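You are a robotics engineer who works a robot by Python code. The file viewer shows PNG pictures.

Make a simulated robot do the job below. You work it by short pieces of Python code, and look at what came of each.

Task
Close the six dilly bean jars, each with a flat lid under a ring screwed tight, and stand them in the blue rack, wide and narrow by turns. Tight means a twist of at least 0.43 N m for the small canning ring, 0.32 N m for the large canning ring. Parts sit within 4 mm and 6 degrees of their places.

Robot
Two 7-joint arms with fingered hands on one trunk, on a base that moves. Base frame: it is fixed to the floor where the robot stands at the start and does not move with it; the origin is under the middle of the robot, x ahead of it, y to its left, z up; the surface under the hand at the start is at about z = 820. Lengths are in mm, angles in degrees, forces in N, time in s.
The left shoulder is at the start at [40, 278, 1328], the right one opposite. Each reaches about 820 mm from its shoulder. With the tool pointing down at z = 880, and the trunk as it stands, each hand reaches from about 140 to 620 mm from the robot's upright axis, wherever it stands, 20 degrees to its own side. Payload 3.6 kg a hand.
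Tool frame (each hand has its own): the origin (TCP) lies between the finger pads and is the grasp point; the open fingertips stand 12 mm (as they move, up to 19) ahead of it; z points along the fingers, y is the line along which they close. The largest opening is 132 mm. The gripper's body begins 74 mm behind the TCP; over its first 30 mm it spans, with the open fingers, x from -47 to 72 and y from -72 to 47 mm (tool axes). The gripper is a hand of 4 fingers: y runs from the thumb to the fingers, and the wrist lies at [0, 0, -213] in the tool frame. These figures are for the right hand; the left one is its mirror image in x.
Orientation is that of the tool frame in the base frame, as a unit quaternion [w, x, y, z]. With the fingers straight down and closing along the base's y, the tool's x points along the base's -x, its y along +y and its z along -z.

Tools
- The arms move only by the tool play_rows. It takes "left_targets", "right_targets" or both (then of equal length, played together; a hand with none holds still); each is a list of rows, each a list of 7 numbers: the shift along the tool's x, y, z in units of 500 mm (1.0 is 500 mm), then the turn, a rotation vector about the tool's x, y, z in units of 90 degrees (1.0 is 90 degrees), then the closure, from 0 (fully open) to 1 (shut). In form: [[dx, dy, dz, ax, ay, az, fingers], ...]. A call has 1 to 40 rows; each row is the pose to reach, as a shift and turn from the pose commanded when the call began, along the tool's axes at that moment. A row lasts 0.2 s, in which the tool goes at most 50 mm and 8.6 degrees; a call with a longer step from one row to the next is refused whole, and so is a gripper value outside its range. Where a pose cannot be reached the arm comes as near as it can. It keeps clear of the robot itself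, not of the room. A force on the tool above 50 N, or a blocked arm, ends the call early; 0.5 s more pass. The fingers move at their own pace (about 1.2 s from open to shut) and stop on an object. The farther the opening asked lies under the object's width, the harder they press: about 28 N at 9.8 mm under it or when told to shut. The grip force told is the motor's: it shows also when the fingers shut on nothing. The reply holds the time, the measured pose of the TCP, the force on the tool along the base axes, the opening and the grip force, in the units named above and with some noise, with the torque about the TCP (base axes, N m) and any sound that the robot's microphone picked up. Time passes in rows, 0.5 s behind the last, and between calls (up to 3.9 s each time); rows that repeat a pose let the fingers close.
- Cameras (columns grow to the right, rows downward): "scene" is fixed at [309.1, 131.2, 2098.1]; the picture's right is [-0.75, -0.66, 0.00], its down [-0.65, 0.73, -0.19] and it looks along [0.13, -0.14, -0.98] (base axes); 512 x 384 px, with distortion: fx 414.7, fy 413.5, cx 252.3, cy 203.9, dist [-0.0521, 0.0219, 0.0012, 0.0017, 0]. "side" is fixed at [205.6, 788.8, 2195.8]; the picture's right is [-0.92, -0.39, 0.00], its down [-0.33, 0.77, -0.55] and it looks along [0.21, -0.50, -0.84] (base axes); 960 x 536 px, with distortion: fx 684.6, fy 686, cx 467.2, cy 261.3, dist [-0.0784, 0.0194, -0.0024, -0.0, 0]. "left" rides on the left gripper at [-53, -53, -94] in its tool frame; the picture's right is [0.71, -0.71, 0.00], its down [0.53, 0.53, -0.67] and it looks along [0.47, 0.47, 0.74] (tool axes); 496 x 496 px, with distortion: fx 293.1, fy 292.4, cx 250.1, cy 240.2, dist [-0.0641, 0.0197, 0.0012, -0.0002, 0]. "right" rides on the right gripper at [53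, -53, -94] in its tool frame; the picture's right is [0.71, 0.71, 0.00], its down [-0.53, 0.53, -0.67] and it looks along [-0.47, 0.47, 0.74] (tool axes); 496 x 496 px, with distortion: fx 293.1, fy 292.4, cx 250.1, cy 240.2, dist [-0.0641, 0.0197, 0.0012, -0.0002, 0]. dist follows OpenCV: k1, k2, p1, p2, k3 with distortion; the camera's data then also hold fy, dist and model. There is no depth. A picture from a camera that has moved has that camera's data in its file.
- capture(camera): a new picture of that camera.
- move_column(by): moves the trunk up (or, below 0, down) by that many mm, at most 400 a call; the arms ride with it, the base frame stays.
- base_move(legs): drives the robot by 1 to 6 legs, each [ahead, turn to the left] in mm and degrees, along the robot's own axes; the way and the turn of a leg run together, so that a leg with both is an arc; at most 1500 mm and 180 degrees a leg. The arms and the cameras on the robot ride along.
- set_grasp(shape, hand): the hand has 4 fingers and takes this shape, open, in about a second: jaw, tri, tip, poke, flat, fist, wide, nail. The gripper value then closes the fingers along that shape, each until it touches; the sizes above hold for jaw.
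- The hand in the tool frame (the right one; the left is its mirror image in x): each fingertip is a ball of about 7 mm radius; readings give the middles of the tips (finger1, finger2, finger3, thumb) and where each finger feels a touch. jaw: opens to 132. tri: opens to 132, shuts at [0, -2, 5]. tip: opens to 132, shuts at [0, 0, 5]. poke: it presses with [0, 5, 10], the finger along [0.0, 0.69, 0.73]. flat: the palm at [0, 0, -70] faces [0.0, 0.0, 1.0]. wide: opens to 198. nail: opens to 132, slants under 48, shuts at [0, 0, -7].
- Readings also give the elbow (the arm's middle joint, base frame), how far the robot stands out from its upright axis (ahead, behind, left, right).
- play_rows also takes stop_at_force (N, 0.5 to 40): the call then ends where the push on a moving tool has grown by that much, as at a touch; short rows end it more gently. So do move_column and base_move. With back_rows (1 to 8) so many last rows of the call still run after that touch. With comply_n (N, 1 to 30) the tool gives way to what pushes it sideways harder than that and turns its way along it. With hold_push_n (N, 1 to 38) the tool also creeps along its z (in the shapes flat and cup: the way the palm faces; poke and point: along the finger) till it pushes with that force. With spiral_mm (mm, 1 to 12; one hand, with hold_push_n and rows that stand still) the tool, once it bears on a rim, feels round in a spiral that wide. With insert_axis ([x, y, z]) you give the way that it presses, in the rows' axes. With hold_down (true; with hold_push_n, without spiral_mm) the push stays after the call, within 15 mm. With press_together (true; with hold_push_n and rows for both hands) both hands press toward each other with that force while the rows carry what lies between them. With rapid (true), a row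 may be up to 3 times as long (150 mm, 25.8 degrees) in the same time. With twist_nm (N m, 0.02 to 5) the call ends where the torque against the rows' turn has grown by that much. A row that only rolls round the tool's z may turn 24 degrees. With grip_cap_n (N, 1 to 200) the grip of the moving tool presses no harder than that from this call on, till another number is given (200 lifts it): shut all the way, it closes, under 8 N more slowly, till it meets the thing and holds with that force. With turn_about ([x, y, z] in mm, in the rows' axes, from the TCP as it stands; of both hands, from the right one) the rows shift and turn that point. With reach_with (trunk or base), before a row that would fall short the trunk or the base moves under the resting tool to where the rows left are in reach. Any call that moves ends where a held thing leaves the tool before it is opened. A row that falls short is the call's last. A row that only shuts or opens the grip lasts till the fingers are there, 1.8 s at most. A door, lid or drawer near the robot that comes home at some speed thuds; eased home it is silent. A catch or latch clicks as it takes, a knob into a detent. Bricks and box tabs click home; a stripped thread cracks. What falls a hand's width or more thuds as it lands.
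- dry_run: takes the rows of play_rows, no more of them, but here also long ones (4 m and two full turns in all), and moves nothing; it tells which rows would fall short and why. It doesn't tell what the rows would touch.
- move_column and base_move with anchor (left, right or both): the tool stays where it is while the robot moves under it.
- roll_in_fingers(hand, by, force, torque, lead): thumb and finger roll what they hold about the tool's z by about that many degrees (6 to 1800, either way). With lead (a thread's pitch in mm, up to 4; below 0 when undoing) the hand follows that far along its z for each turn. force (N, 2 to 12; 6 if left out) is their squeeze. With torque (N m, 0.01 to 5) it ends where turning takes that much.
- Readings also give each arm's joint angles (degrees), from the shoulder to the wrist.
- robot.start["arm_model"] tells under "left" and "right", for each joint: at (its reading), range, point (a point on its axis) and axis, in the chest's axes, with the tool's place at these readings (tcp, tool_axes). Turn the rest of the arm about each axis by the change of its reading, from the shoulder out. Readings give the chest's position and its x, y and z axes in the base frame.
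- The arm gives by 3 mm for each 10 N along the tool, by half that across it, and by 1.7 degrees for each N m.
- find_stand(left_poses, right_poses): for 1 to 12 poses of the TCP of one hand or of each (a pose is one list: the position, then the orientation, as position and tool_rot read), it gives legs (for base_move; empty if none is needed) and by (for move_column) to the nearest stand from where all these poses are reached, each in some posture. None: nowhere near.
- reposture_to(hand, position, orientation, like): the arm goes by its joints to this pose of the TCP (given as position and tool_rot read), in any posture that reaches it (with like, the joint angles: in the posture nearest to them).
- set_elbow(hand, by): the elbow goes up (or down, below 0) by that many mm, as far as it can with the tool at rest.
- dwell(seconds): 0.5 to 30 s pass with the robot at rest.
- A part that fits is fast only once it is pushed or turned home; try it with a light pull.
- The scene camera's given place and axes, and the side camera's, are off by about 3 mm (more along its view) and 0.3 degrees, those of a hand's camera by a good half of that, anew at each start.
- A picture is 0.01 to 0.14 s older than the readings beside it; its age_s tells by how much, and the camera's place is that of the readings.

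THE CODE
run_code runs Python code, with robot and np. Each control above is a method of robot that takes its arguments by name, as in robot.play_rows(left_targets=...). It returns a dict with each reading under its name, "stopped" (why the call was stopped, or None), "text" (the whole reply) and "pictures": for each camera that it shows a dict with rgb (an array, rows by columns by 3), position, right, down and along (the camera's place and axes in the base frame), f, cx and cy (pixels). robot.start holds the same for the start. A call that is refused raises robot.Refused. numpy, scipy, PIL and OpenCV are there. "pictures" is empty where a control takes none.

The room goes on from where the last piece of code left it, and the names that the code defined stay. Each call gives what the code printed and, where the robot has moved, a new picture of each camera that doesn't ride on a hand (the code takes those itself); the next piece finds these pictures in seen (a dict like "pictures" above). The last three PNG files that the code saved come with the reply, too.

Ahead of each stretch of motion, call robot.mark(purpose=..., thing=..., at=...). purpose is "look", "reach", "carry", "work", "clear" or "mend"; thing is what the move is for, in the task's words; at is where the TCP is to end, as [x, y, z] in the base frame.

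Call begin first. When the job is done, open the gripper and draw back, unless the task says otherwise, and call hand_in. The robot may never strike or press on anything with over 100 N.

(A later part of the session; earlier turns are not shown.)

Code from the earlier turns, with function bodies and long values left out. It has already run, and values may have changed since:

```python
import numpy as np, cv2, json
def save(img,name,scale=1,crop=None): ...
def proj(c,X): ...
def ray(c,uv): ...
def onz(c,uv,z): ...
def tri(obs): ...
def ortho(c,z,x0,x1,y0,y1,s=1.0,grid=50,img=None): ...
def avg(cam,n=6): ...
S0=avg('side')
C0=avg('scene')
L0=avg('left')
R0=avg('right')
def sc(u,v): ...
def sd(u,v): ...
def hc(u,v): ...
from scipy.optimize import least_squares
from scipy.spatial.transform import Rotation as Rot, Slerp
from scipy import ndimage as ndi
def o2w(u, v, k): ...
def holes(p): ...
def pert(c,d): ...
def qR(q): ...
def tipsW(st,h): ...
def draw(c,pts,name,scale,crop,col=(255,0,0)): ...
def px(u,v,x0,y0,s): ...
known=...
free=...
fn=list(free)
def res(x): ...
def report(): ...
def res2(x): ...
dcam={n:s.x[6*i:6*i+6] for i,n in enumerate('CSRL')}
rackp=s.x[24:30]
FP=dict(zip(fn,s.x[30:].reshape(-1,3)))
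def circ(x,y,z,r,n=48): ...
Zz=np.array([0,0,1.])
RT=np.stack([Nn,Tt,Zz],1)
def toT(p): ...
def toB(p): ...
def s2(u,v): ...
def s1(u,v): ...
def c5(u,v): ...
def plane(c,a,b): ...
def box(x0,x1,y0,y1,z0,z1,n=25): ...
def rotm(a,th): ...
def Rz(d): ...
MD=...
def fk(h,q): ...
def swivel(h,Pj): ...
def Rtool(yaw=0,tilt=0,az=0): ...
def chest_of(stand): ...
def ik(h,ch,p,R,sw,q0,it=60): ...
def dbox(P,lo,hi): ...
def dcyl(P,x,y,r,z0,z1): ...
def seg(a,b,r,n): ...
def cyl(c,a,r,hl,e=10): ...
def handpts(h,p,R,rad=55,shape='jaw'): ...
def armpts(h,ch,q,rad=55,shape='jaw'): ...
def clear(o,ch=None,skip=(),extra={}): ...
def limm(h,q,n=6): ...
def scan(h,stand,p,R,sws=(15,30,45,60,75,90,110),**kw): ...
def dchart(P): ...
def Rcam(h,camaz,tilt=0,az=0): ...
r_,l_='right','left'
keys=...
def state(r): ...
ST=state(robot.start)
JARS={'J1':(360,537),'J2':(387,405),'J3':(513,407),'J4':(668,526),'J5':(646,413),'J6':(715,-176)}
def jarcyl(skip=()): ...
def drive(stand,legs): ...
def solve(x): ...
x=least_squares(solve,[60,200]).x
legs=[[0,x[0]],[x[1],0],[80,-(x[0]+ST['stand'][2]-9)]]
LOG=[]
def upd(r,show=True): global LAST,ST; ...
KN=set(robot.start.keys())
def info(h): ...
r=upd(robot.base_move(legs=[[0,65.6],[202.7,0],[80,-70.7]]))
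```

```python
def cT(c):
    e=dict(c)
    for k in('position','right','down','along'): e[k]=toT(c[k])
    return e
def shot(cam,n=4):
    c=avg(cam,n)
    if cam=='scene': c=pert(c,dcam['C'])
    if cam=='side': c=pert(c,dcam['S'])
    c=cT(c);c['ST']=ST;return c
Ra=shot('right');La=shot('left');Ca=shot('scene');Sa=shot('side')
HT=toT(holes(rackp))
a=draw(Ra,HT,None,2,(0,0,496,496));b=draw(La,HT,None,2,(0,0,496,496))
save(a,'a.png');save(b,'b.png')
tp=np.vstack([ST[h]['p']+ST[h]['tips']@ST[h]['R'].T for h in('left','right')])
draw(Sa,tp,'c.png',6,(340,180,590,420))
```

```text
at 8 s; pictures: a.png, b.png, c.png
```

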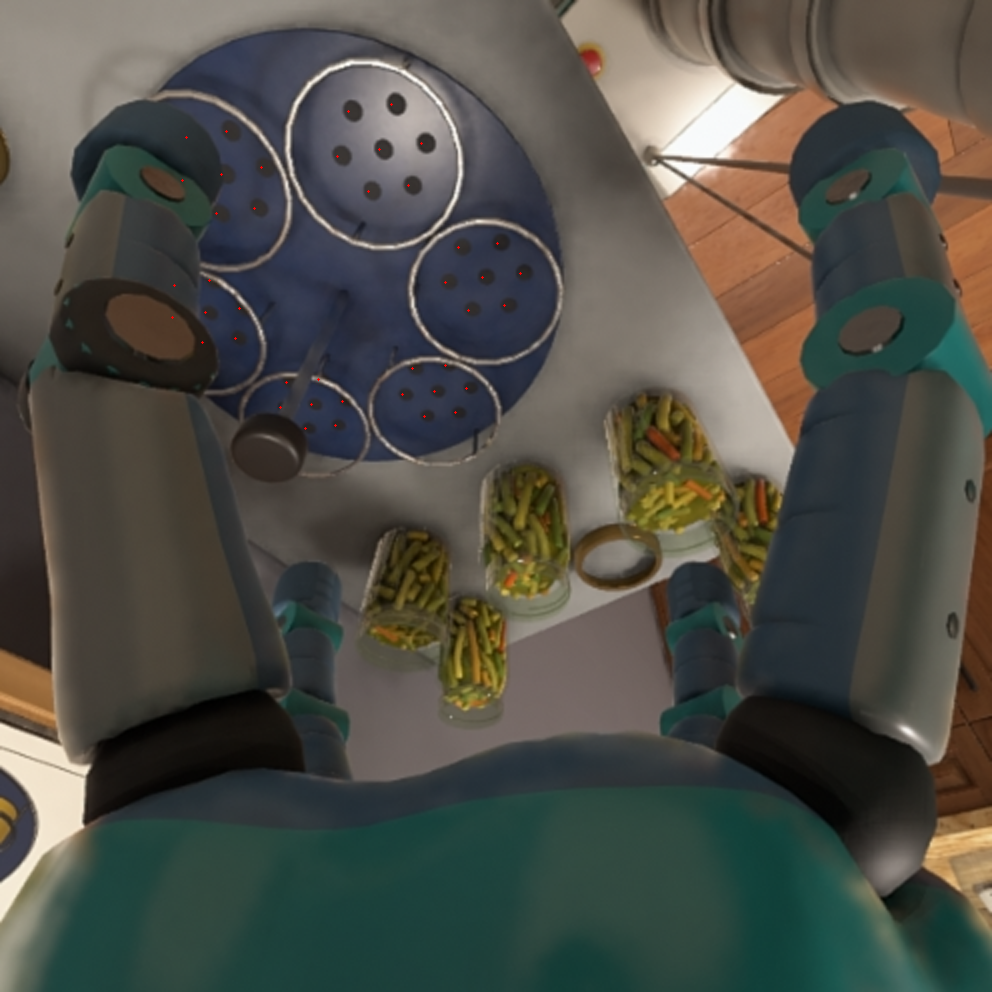

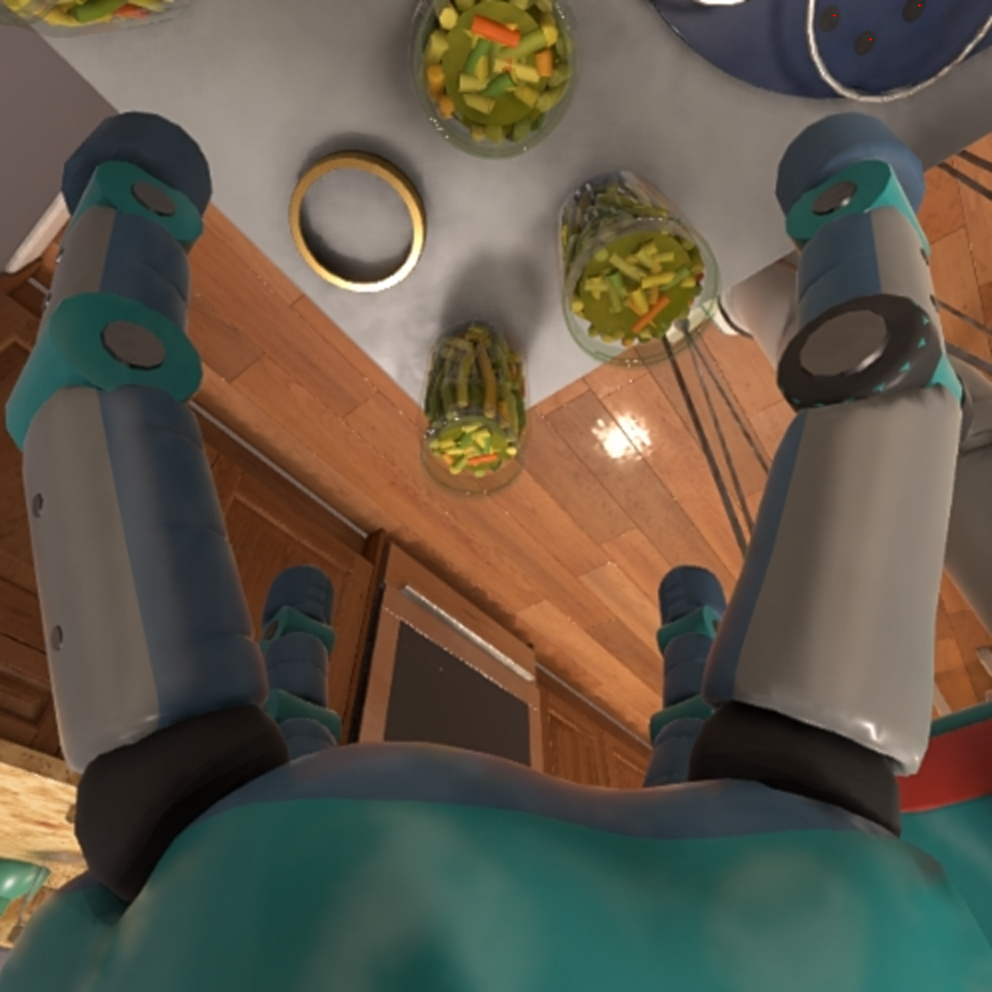

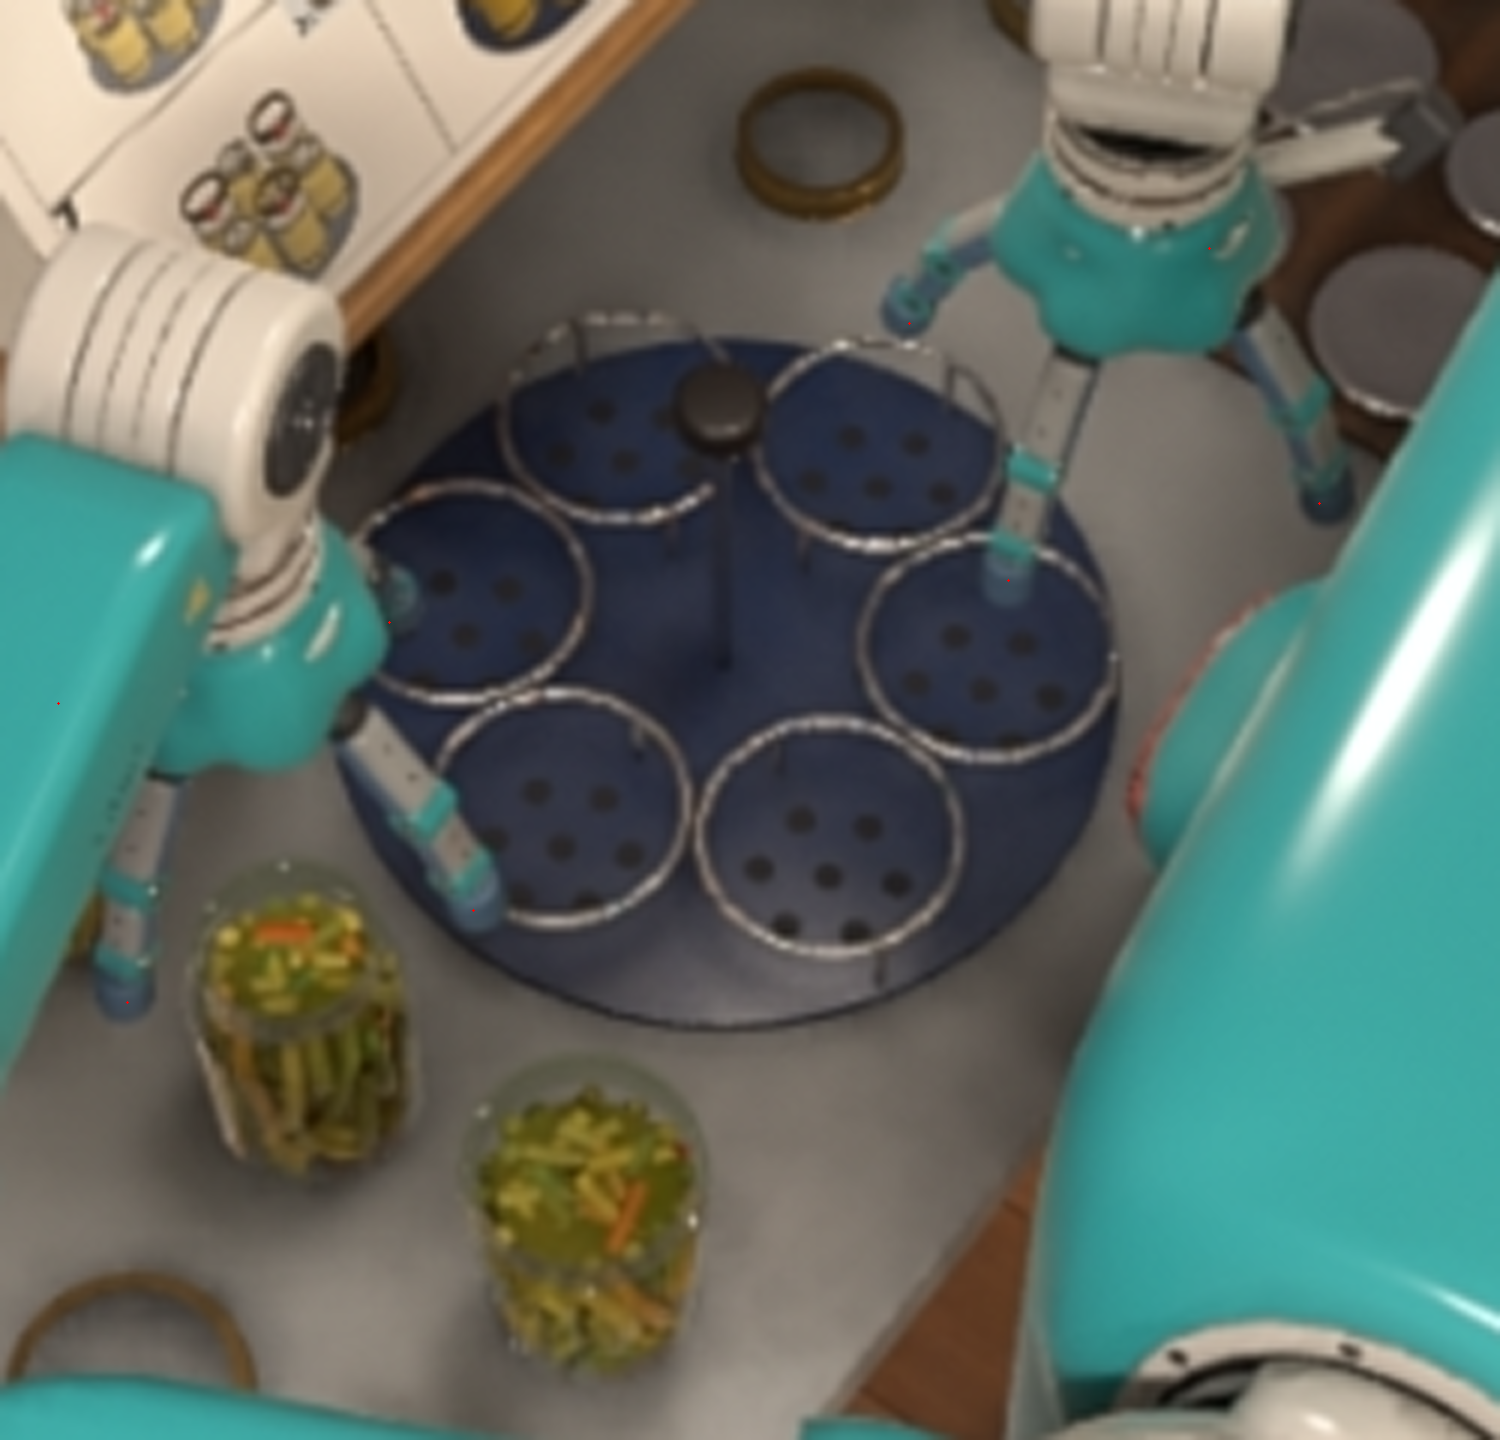

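```python
def findholes(c,H,maxoff=5):
    out=[]
    for i,W in enumerate(H):
        uv=proj(c,W)[0]
        if not(8<uv[0]<c['rgb'].shape[1]-8 and 8<uv[1]<c['rgb'].shape[0]-8) or (W-c['position'])@c['along']<50: continue
        ctr=W[:2].copy();ok=True
        for it in range(4):
            im=ortho(c,W[2],ctr[0]-14,ctr[0]+14.01,ctr[1]-14,ctr[1]+14.01,2,grid=0).astype(float)
            g=im[...,2]-0.6*im[...,0];yy,xx=np.mgrid[:g.shape[0],:g.shape[1]];d=np.hypot(xx-28,yy-28)
            ring=(d>16)&(d<22);bg=np.median(g[ring]);w=np.clip(bg-g,0,None)*(d<16);w=np.clip(w-0.3*w.max(),0,None)
            if w.sum()==0: ok=False;break
            ctr=ctr-np.array([(w*yy).sum(),(w*xx).sum()])/w.sum()/2+14
        if not ok: continue
        lum=im.mean(2);con=bg-g[d<6].mean()
        if con>10 and g[ring].std()<0.25*con and lum[ring].std()<9 and lum[d<7].std()<6 and np.linalg.norm(ctr-W[:2])<maxoff: out.append((i,proj(c,[*ctr,W[2]])[0]))
    return out
def handfix(c,h,d):
    """mount error d (3 mm, 3 deg) in the camera's own axes"""
    Rc=np.stack([c['right'],c['down'],c['along']],1);return pert(c,np.r_[Rc@d[:3],Rc@d[3:]])
VIEWS=[('right',cT(R0)),('left',cT(L0)),('right',Ra),('left',La),('C',cT(C0)),('S',cT(S0))]
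Sraw=cT(avg('side'));Craw=cT(avg('scene'));VIEWS+=[('S',Sraw),('C',Craw)]
VOBS=[findholes(c,HT,8) for n,c in VIEWS];print([len(o) for o in VOBS])
FV={'C':VIEWS[4][1],'S':VIEWS[5][1],'R':VIEWS[0][1]};FN={'C':'C','S':'S','R':'right'}
def fixcam(n,c,D): return handfix(c,n,D[n])
def calib(x0=None):
    names=['C','S','right','left']
    def rs(x):
        D={n:x[6*i:6*i+6] for i,n in enumerate(names)};H=holes(x[24:30]);X=x[30:30+3*len(fn)].reshape(-1,3);E=x[30+3*len(fn):].reshape(-1,6);r=[]
        for n in names: r+=list(D[n][:3]/(3 if len(n)==1 else 1.8))+list(D[n][3:]/(.3 if len(n)==1 else .18))
        for (n,c),ob,e in zip(VIEWS,VOBS,E):
            c=fixcam(n,c,D);r+=list(e[:3]/.25)+list(e[3:]/.04)
            if len(n)>1: c=pert(c,e)
            if ob: r+=list(((proj(c,H[[i for i,_ in ob]])-np.array([u for _,u in ob]))/.25).ravel())
        cv={k:fixcam(FN[k],FV[k],D) for k in FV}
        for n,W,uv in known: r+=list((proj(cv[n],toT(W))[0]-uv)/.7)
        for k,Xk in zip(fn,X):
            for n,uv in free[k]: r+=list((proj(cv[n],Xk)[0]-uv)/.5)
        X=dict(zip(fn,X))
        return np.r_[r,(X['boardFL'][2]-X['boardBL'][2])/1,(X['boardFL'][2]-X['boardBR'][2])/1,(X['L1'][2]-X['S1'][2])/1,(X['S2'][2]-X['S1'][2])/.3]
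    x0=np.r_[np.zeros(24),505.7,177.5,30,100.6,25.9,830,np.array([toT(FP[k]) for k in fn]).ravel(),np.zeros(6*len(VIEWS))]
    s=least_squares(rs,x0,loss='soft_l1',max_nfev=25)
    D={n:s.x[6*i:6*i+6] for i,n in enumerate(names)}
    print({k:np.array2string(v,precision=2) for k,v in D.items()},np.array2string(s.x[24:30],precision=2),'rms %.2f'%np.sqrt(np.mean(s.fun**2)))
    return D,s.x[24:30],dict(zip(fn,s.x[30:30+3*len(fn)].reshape(-1,3)))
DC,rackT,FT=calib();HT=holes(rackT);print(FT)
def fx(n,c): return fixcam({'scene':'C','side':'S'}.get(n,n),c,DC)
def shot(cam,n=4):
    raw=cT(avg(cam,n));c=fx(cam,raw);c['ST']=ST;c['raw']=raw;return c
Ra1=fx('right',Ra);La1=fx('left',La);Sa1=fx('side',Sraw);Ca1=fx('scene',Craw);S1=fx('side',cT(S0));C1=fx('scene',cT(C0));R1=fx('right',cT(R0));L1=fx('left',cT(L0))
save(La1['rgb'],'a.png',6,(135,0,370,255));save(Ra1['rgb'],'b.png',7,(170,185,385,370))
```

```text
[19, 9, 16, 1, 23, 12, 25, 21]
{'C': '[-1.47 -0.34 -4.58  0.05  0.04  0.08]', 'S': '[-0.84 -2.04  0.19 -0.16  0.14 -0.04]', 'right': '[-1.85  0.42  0.84  0.05 -0.03  0.04]', 'left': '[ 1.88 -0.76  0.27  0.02  0.12 -0.04]'} [505.48 177.93  30.11 100.87  25.96 829.21] rms 0.44
{'shelfFL': array([ 571.1,  379.4, 1113.9]), 'shelfFR': array([ 572.1,  -74.8, 1120.5]), 'chartTL': array([ 728.6,  361.2, 1384.9]), 'chartBL': array([ 578.6,  360.6, 1127.7]), 'tabBL': array([779.7, 606.6, 814. ]), 'boardFL': array([323.3, -59.5, 826.2]), 'boardBL': array([522. , -58.8, 826.3]), 'boardBR': array([ 522.3, -358.5,  826.3]), 'L1': array([ 372.7, -108.7,  841.5]), 'S1': array([ 468.1, -104.8,  841.5]), 'S2': array([ 377.8, -204.8,  841.5]), 'estop': array([182.9,  -8. , 244.8]), 'strutFL': array([152.5, 147.2, 249.7])}
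at 8 s; pictures: a.png, b.png
```

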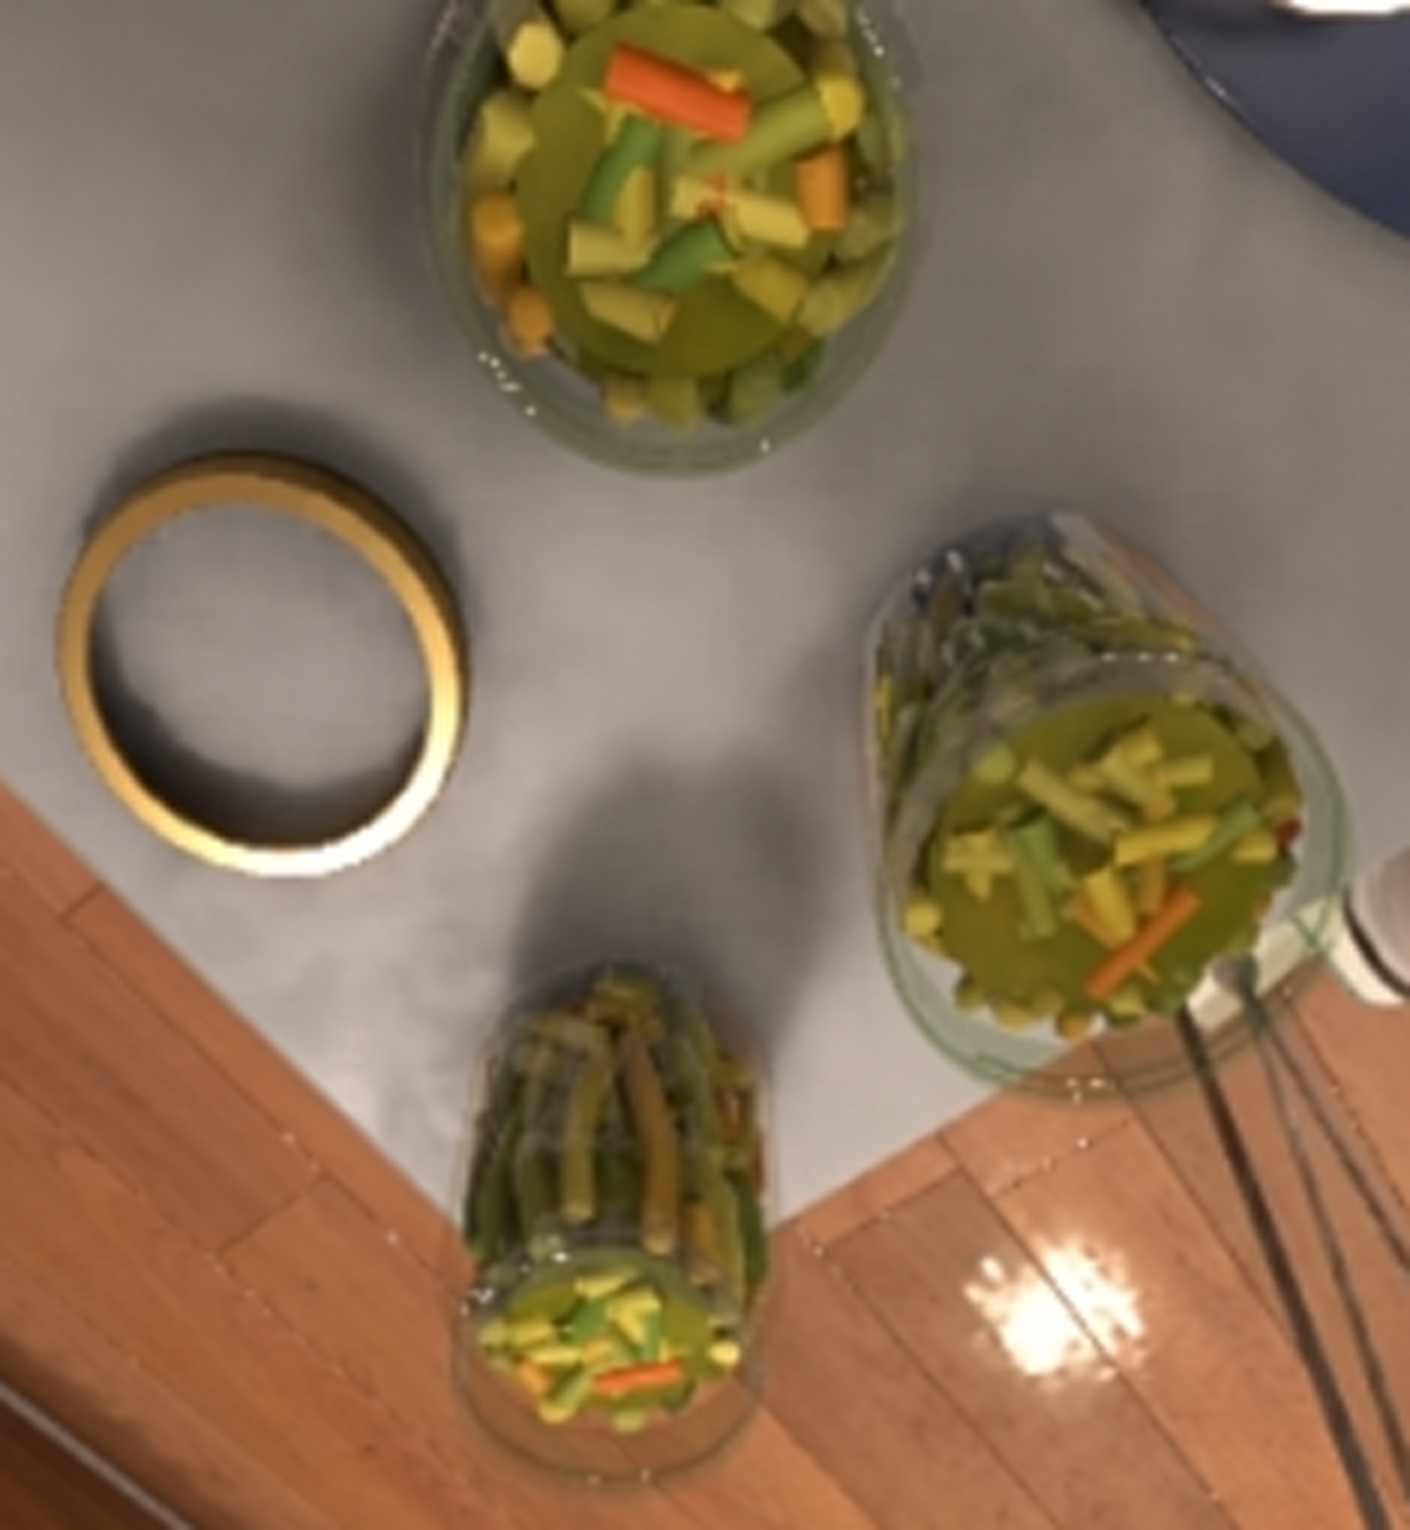

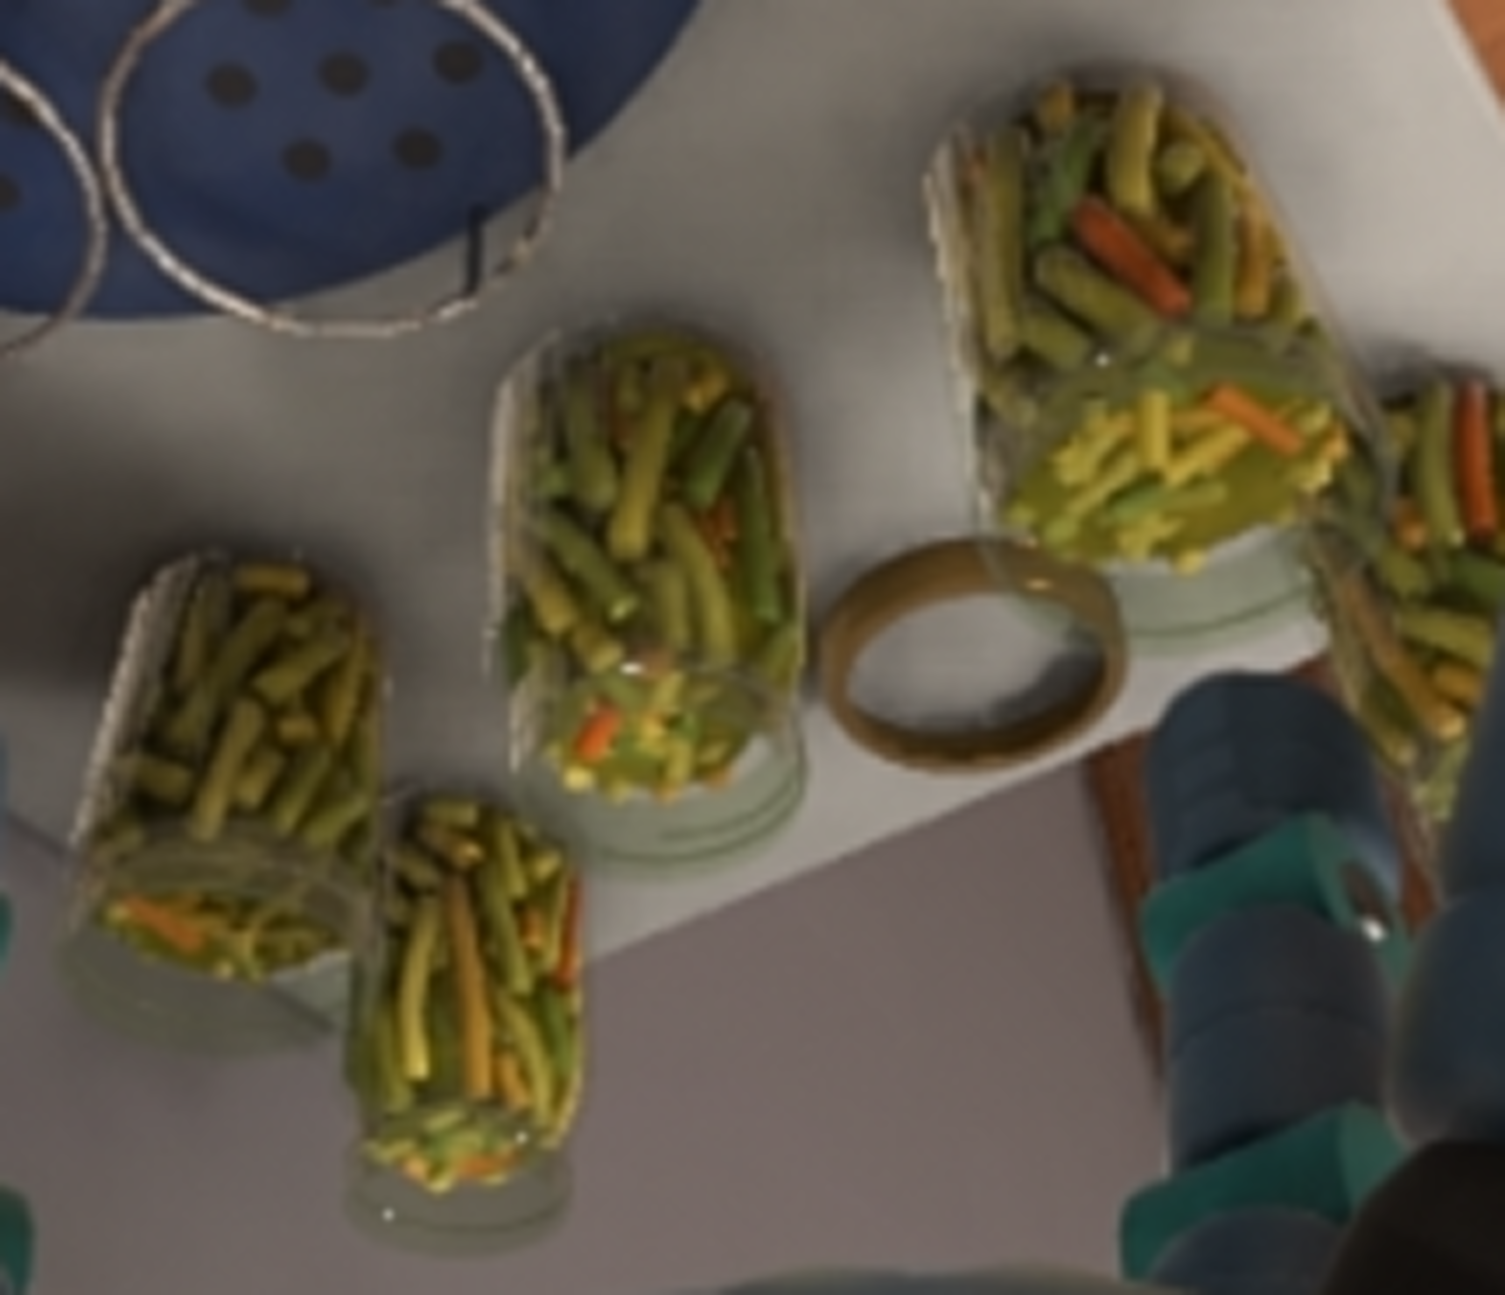

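```python
def fitcirc(obs,x0,fix={}):
    """obs: list of (camera, pixel list); circle level: x,y,z,r"""
    def full(x):
        x=np.array(x,float)
        for k,v in fix.items(): x[k]=v
        return x
    def rs(x):
        y=full(x);r=[]
        for c,uv in obs:
            W=onz(c,uv,y[2]);dist=np.linalg.norm(W-c['position'],axis=1)
            r+=list((np.hypot(W[:,0]-y[0],W[:,1]-y[1])-y[3])/(0.3+0.5*dist/c['f']))
        return np.r_[r,[1e-3*(x[k]-v) for k,v in fix.items()]]
    s=least_squares(rs,x0,loss='soft_l1');return full(s.x),np.round(s.fun,1)
def pxs(L,x0,y0,s): return np.array([px(u,v,x0,y0,s) for u,v in L])
o=[(La1,pxs([(1356,850),(1250,1058),(1100,1107),(990,1090),(915,1040),(1310,725),(1335,950)],135,0,6)),(Ra1,pxs([(1170,655),(1050,630),(990,560),(1300,612)],170,185,7)),(Sa1,pxs([(583,1052),(462,1160),(710,1170),(495,1090),(678,1092)],340,180,6))]
print('J2',*fitcirc(o,[387,405,950,41]))
o=[(La1,pxs([(675,478),(500,402),(432,220),(850,385),(912,200)],135,0,6)),(Ra1,pxs([(660,878),(770,840),(808,765),(560,850)],170,185,7)),(Sa1,pxs([(285,862),(215,895),(360,885)],340,180,6))]
print('J3',*fitcirc(o,[513,407,950,33]))
o=[(La1,pxs([(610,1498),(480,1445),(450,1370),(740,1445),(772,1370)],135,0,6)),(S1,pxs([(970,988),(858,1100),(890,1025),(1070,1030)],265,275,7))]
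print('J1',*fitcirc(o,[360,537,950,33]))
def green(im):
    f=im.astype(float);g=(f[...,1]-0.62*f[...,0]-0.38*f[...,2])/(f.mean(2)+20);return np.clip(128+g*1500,0,255).astype(np.uint8)[...,None].repeat(3,2)
def multi(cs,ctr,z,half=60,s=4,circles=(),name='a.png',enh=False):
    row=[];row2=[]
    for c in cs:
        im=ortho(c,z,ctr[0]-half,ctr[0]+half,ctr[1]-half,ctr[1]+half,s,grid=0);g=green(im)
        for I in(im,g):
            for x,y,r in circles:
                for X in circ(x,y,z,r,36): cv2.circle(I,(int(round((ctr[1]+half-X[1])*s)),int(round((ctr[0]+half-X[0])*s))),1,(255,0,0),-1)
        row.append(im);row2.append(g)
    out=np.vstack([np.hstack(row),np.hstack(row2)]) if enh else np.hstack(row)
    if name: save(out,name)
    return out
multi([La1,Ra1,Sa1,Ca1],(387,405),950,55,3.4,[(387,405,41)],'a.png',True)
multi([La1,Ra1,Sa1,Ca1],(513,407),950,55,3.4,[(513,407,33)],'b.png',True)
multi([La1,Ra1,S1,C1],(488,539),836,55,3.4,[(488,539,44)],'c.png')
```

```text
J2 [386.5 408.9 937.   40.9] [ 0.1  0.3 -1.4 -0.6  1.1  1.5 -0.2  1.5 -0.1 -0.8  0.1 -0.3 -0.2  0.6 -0.4 -0.6]
J3 [514.3 409.3 945.2  32. ] [-0.4  0.6 -0.2 -0.3  0.3  1.2 -0.7  0.4 -0.4 -0.4 -0.1  0.4]
J1 [359.2 542.8 943.4  33.1] [ 0.2  0.2 -0.1 -0.5  0.9  0.1 -0.5  0.3 -0.8]
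at 8 s; pictures: a.png, b.png, c.png
```

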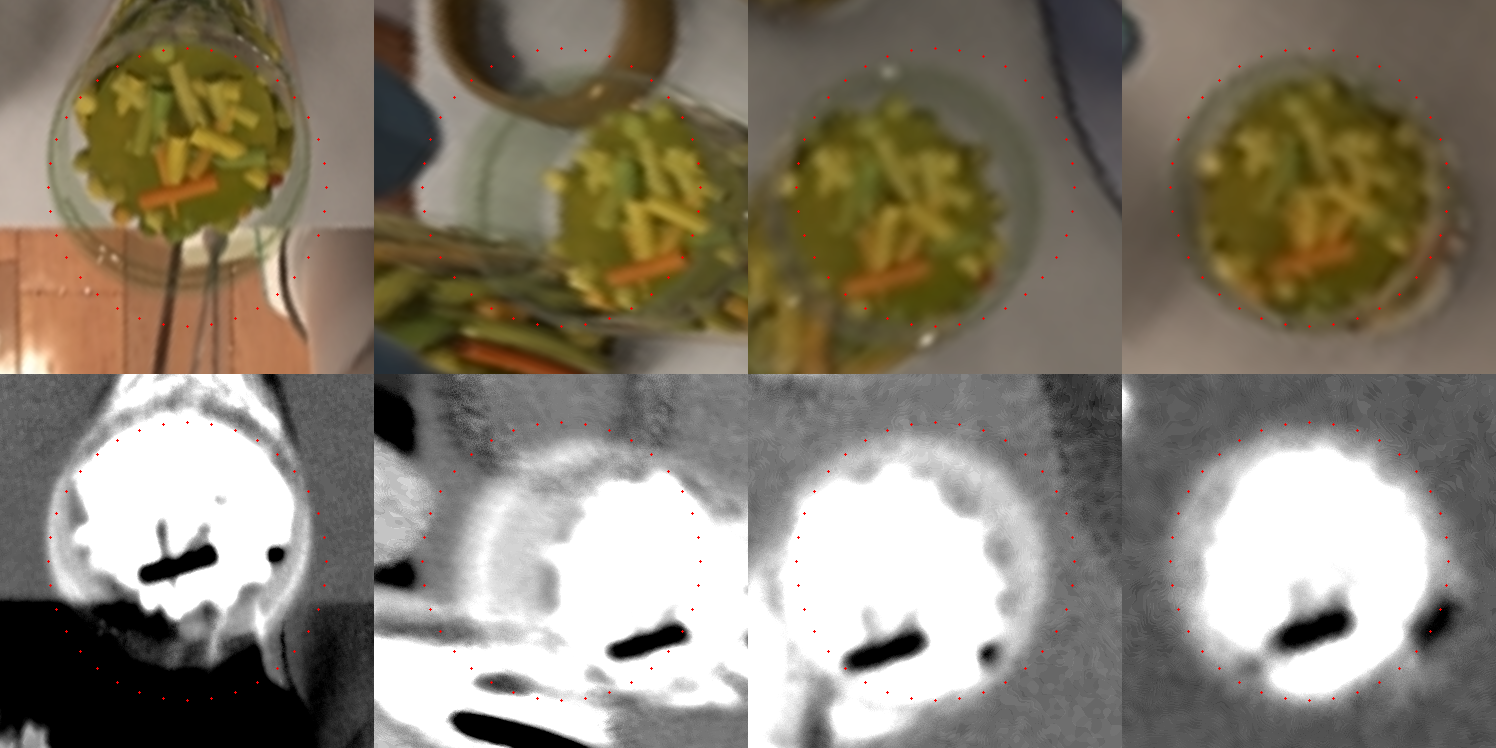

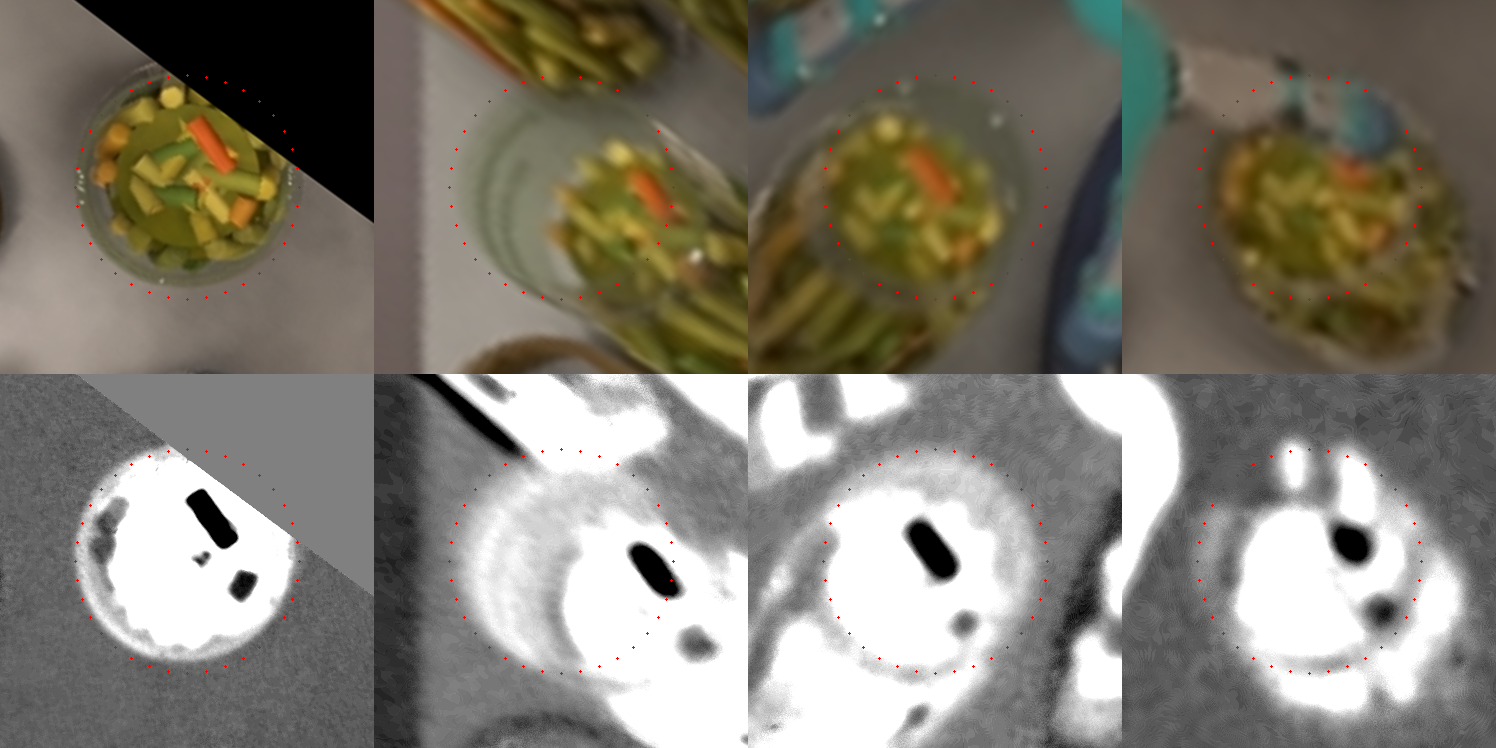

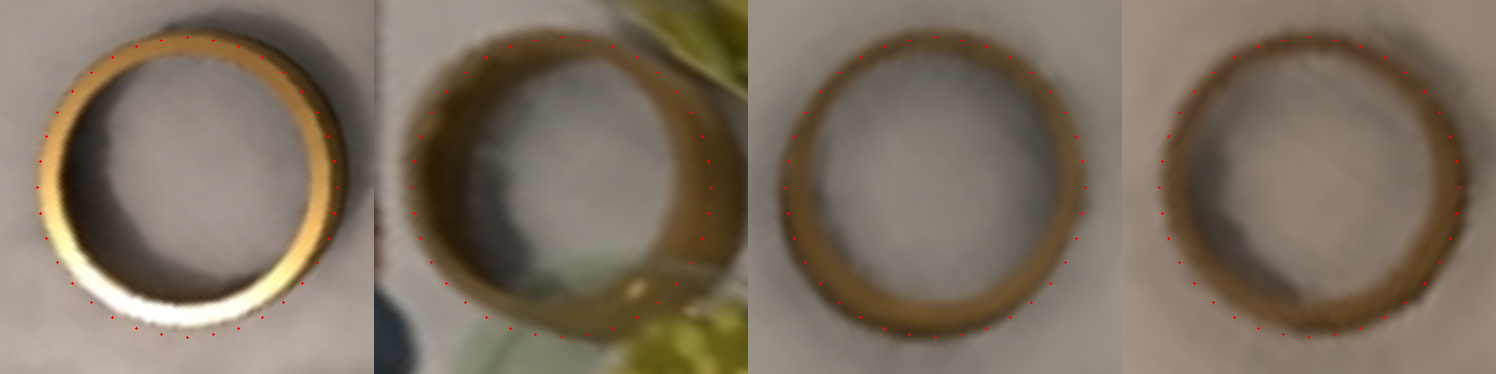

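```python
JARS.update(J1=(359.2,542.8),J2=(386.5,408.9),J3=(514.3,409.3))
CMD={};GR={'left':0.,'right':0.}
def cl(w): return float(np.clip(1-w/132,0,1))
def camaz(h,R):
    v=R@np.array([1 if h=='right' else -1,-1,0.]);return np.degrees(np.arctan2(v[1],v[0]))
def path(h,wps,v=42,w=8.0,blend=25,start=None,nmin=0):
    """wps: (p,R,closure); None keeps the last. Gives rows of poses on a rounded path with soft start and end."""
    p,R=start or (ST[h]['p'],ST[h]['R']);g=GR[h];Ps=[p];Q=[Rot.from_matrix(R).as_quat()];G=[g]
    for a,b,c in wps:
        a=p if a is None else np.array(a,float);b=R if b is None else b;c=g if c is None else c
        rv=Rot.from_matrix(b@R.T).as_rotvec();n=max(2,int(max(np.linalg.norm(a-p)/v,np.degrees(np.linalg.norm(rv))/w,abs(c-g)/.2)*v))
        for t in np.arange(1,n+1)/n:
            Ps.append(p+t*(a-p));q=Rot.from_matrix(Rot.from_rotvec(rv*t).as_matrix()@R).as_quat();Q.append(q if q@Q[-1]>0 else -q);G.append(g+t*(c-g))
        p,R,g=a,b,c
    X=np.c_[Ps,Q,G]
    if blend and len(wps)>1:
        k=min(int(3*blend),len(X)-1);Y=np.vstack([2*X[0]-X[k:0:-1],X,2*X[-1]-X[-2:-k-2:-1]]);X=ndi.gaussian_filter1d(Y,min(blend,k/3),axis=0,truncate=3)[k:-k]
    X[:,3:7]/=np.linalg.norm(X[:,3:7],axis=1,keepdims=True)
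    dq=2*np.degrees(np.linalg.norm(np.diff(X[:,3:7],axis=0),axis=1))
    s=np.r_[0,np.cumsum(np.maximum.reduce([np.linalg.norm(np.diff(X[:,:3],axis=0),axis=1)/v,dq/w,np.abs(np.diff(X[:,7]))/.2])+1e-9)]
    n=1
    while True:
        i=np.arange(n);sp=np.minimum(1,np.minimum((i+1)/2.2,(n-i)/2.6))
        if sp.sum()>=s[-1] and n>=nmin: break
        n+=1
    ss=np.cumsum(sp)/sp.sum()*s[-1];Y=np.stack([np.interp(ss,s,X[:,j]) for j in range(8)],1)
    return [(y[:3],Rot.from_quat(y[3:7]).as_matrix(),float(np.clip(y[7],0,1))) for y in Y]
def torows(h,poses,start=None):
    p0,R0_=start or (ST[h]['p'],ST[h]['R']);rows=[];last=np.zeros(3)
    for p,R,g in poses:
        rv=Rot.from_matrix(R0_.T@R).as_rotvec();a=np.linalg.norm(rv)
        if a>1e-6: rv=min([rv*(a+2*np.pi*k)/a for k in(-2,-1,0,1)],key=lambda x:np.linalg.norm(x-last))
        last=rv;rows.append([*(R0_.T@(p-p0)/500),*(np.degrees(rv)/90),g])
    return [[float(x) for x in r] for r in rows]
def predict(h,poses,q=None,ch=None):
    """least joint motion"""
    q=np.array(ST[h]['q'] if q is None else q,float);c,Rc=ch or ST['ch'];out=[];rg=MD[h]['rng']
    for p,R,g in poses:
        pc=Rc.T@(p-c);Rd=Rc.T@R
        for k in range(25):
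            pp,RR,Pj,A=fk(h,q);e=np.r_[(pc-pp)/300,Rot.from_matrix(Rd@RR.T).as_rotvec()]
            if np.abs(e).max()<5e-4:break
            J=np.vstack([np.cross(A,pp-Pj).T/300,A.T]);Wt=np.ones(7)
            for _ in range(2):
                Jw=J*Wt;d=Wt*(Jw.T@np.linalg.solve(Jw@Jw.T+1e-4*np.eye(6),e));qn=q+np.degrees(d)
                Wt=np.where((qn<rg[:,0]+1)&(d<0)|(qn>rg[:,1]-1)&(d>0),0.01,Wt)
            q=q+np.degrees(d*min(1,.2/np.abs(d).max()))
        out.append((q.copy(),np.abs(e).max()))
    return out
def check(h,poses,skip=(),shape=None,verbose=True,q=None,ch=None,held=None):
    pr=predict(h,poses,q,ch);ch=ch or ST['ch'];best={}
    for i,((qq,e),(p,R,g)) in enumerate(zip(pr,poses)):
        o=armpts(h,ch,qq,66*(1-g)+7,shape or ST[h]['shape'])
        if held: o['held']=cyl(p+[0,0,(held[1]+held[2])/2],Zz,held[0],(held[2]-held[1])/2,2)
        for d,k,n in clear(o,ch,skip=skip,extra=jarcyl(skip))[:6]:
            if (k,n) not in best or d<best[k,n][0]: best[k,n]=(d,i)
    b=sorted((round(v[0]),k,v[1]) for k,v in best.items())[:5];Qs=np.array([x for x,_ in pr])
    if verbose: print(h,len(poses),'rows; end q',pr[-1][0],'sw %.0f'%swivel(h,fk(h,pr[-1][0])[2]),'lim %.0f'%min(limm(h,x,7) for x in Qs),'err %.3f'%max(e for _,e in pr),b)
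    return pr
TRACE=[]
def play(left=None,right=None,usecmd=False,show=True,**kw):
    ps={h:p for h,p in(('left',left),('right',right)) if p};n=max(len(p) for p in ps.values());args={};before=ST
    for h in ps:
        ps[h]=ps[h]+[ps[h][-1]]*(n-len(ps[h]));args[h+'_targets']=torows(h,ps[h],CMD.get(h) if usecmd else None)
    r=upd(robot.play_rows(**args,**kw),show)
    for h in ps:
        GR[h]=ps[h][-1][2];CMD[h]=ps[h][-1][:2] if not r['stopped'] else None
        TRACE.append((h,before,ps[h],ST))
        if show: info(h)
    return r
def mark(pu,th,p): robot.mark(purpose=pu,thing=th,at=[round(float(v),1) for v in toB(p)])
LID={'L1':(372.7,-108.7),'S1':(468.1,-104.8),'S2':(377.8,-204.8)}
mark('reach','large flat lid and large canning ring',[372.7,-108.7,925])
upd(robot.move_column(by=-80));info('left');info('right');print(ST['stand'])
pr=path('right',[([360,0,1020],Rcam('right',-160),cl(115)),([372.7,-108.7,925],Rcam('right',180),cl(102))])
pl=path('left',[([480,520,1030],Rcam('left',50),None),([489.5,539.5,950],Rcam('left',90),cl(108))])
_=check('right',pr);_=check('left',pl)
```

```text
t=9.7   {}
left p [ 478.2  435.3 1050.8] tilt 0.1 q [ 79.6  40.  -64.6 107.  -91.3  96.   -8.1] sw 85 w 131.9 g 0.0 F [-0.7 -0.3 -0.3] M [ 0.   -0.01 -0.02] [(16, 'cam', 'shelf'), (32, 'cam', 'chart')]
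right p [ 358.   165.2 1046.5] tilt 0.1 q [ 90.7  52.9 -78.4 143.7  94.1 -80.5  18.9] sw 100 w 132.0 g 0.0 F [0.1 0.9 0.6] M [-0.01 -0.01  0.01] [(53, 'fing', 'chest'), (58, 'fing', 'knob')]
(np.float64(90.0114896175425), np.float64(275.9058928997912), 8.15, -79.39999999999986)
right 10 rows; end q [ -10.8   32.1   19.1  138.9   45.4 -128.4  -23.6] sw 36 lim -54 err 0.000 [(52, ('fing', 'chest'), 1), (59, ('fing', 'knob'), 0), (61, ('cam', 'chest'), 0), (61, ('elbow', 'chest'), 1), (63, ('elbow', 'hoops'), 1)]
left 18 rows; end q [  63.5   50.5  -65.8  106.1 -102.6   88.   103.2] sw 85 lim 19 err 0.000 [(15, ('cam', 'shelf'), 0), (20, ('fing', 'J3'), 14), (33, ('cam', 'chart'), 0), (34, ('fing', 'J1'), 14), (51, ('fing', 'J2'), 15)]
at 10 s; pictures: scene, side
```

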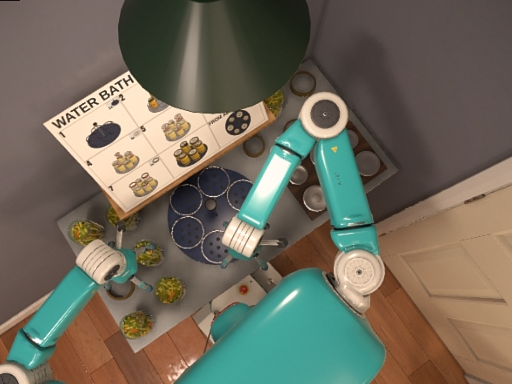

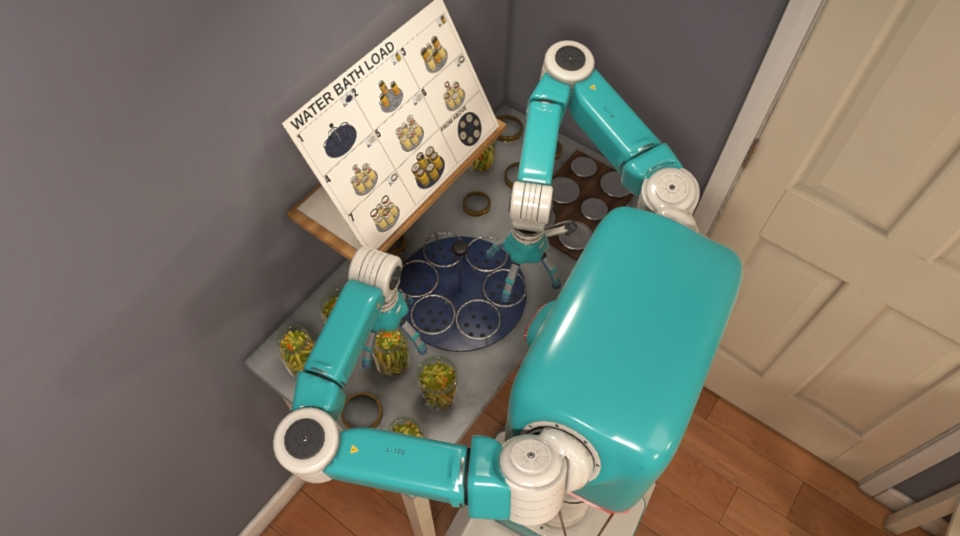

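```python
pr=path('right',[([432,50,1010],Rcam('right',-145),cl(118)),([425,-60,965],Rcam('right',-168),cl(108)),([372.7,-108.7,915],Rcam('right',180),cl(102))],nmin=14)
pl=path('left',[([470,520,1030],Rcam('left',40),cl(118)),([489.5,539.5,960],Rcam('left',90),cl(108))])
_=check('right',pr);_=check('left',pl)
print(robot.dry_run(right_targets=torows('right',pr))['text'])
```

```text
right 14 rows; end q [ 27.5 105.1 -63.5 139.9  70.6 -55.   15.4] sw 122 lim 0 err 0.000 [(33, ('elbow', 'wallR'), 13), (43, ('upper', 'wallR'), 13), (47, ('fing', 'knob'), 1), (47, ('fore0', 'wallR'), 13), (59, ('fing', 'chest'), 0)]
left 18 rows; end q [  64.3   50.9  -65.1  106.6 -101.6   89.   103.4] sw 84 lim 19 err 0.000 [(15, ('cam', 'shelf'), 0), (24, ('fing', 'J3'), 14), (32, ('fing', 'J1'), 13), (33, ('cam', 'chart'), 0), (53, ('fing', 'J2'), 15)]
every row is in reach
right fingertips at the last pose, as now bent (base frame): [[296.0, -133.0, 911.0], [395.0, -157.0, 911.0], [370.0, -256.0, 911.0], [271.0, -232.0, 911.0]]
at 10 s; pictures: scene, side
```

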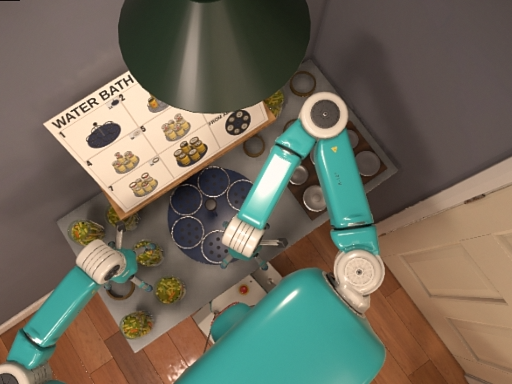

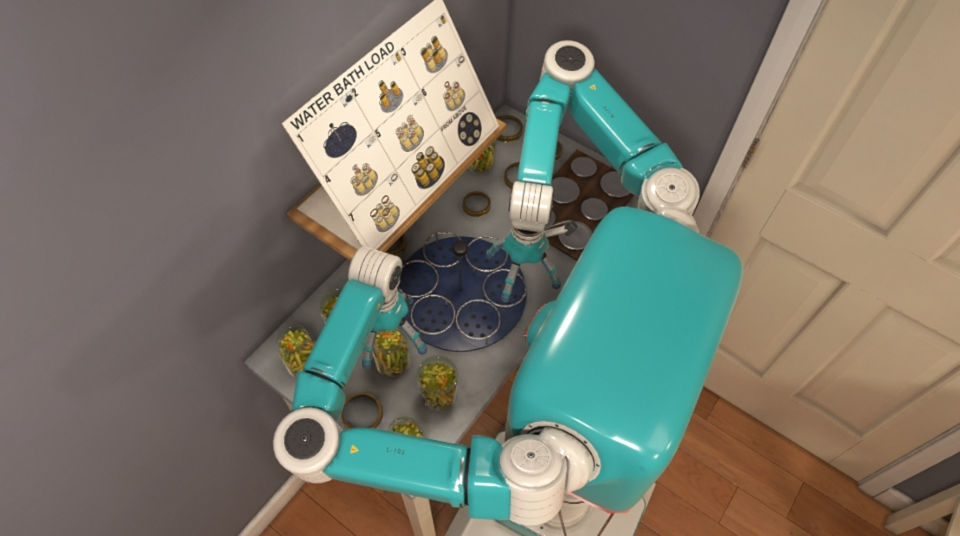

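```python
r=play(left=pl,right=pr)
Rb=shot('right');Lb=shot('left')
save(Rb['rgb'],'a.png',2.5);save(Lb['rgb'],'b.png',2.5)
print(ST['right']['tips'],ST['left']['tips'])
```

```text
t=14.4   {"left joints allow a turn about the tool's z of": [270.0, -70.0], "right joints allow a turn about the tool's z of": [150.0, -180.0]}
left p [488.7 541.7 959.6] tilt 0.2 q [  64.1   51.4  -64.4  107.  -101.2   89.4  103.1] sw 84 w 107.3 g 0.1 F [ 0.  -0.6 -0.1] M [-0.01  0.03 -0.03] [(40, 'fing', 'J3'), (44, 'fing', 'J1')]
right p [ 370.9 -106.   917.1] tilt 0.4 q [ 28.1 105.7 -63.4 140.8  71.3 -55.3  15.5] sw 122 w 102.4 g 0.0 F [-0.5 -0.   0.1] M [ 0.    0.02 -0.01] [(33, 'elbow', 'wallR'), (43, 'upper', 'wallR')]
[[ 58.6   0.9   6. ]
 [  0.7  57.4   5.7]
 [-58.2  -0.2   5.8]
 [  0.1 -58.1   4.8]] [[-60.3   0.    5.5]
 [ -0.1  61.5   5. ]
 [ 60.5  -0.6   4.6]
 [  0.1 -60.7   5. ]]
at 14 s; pictures: scene, side, a.png, b.png
```

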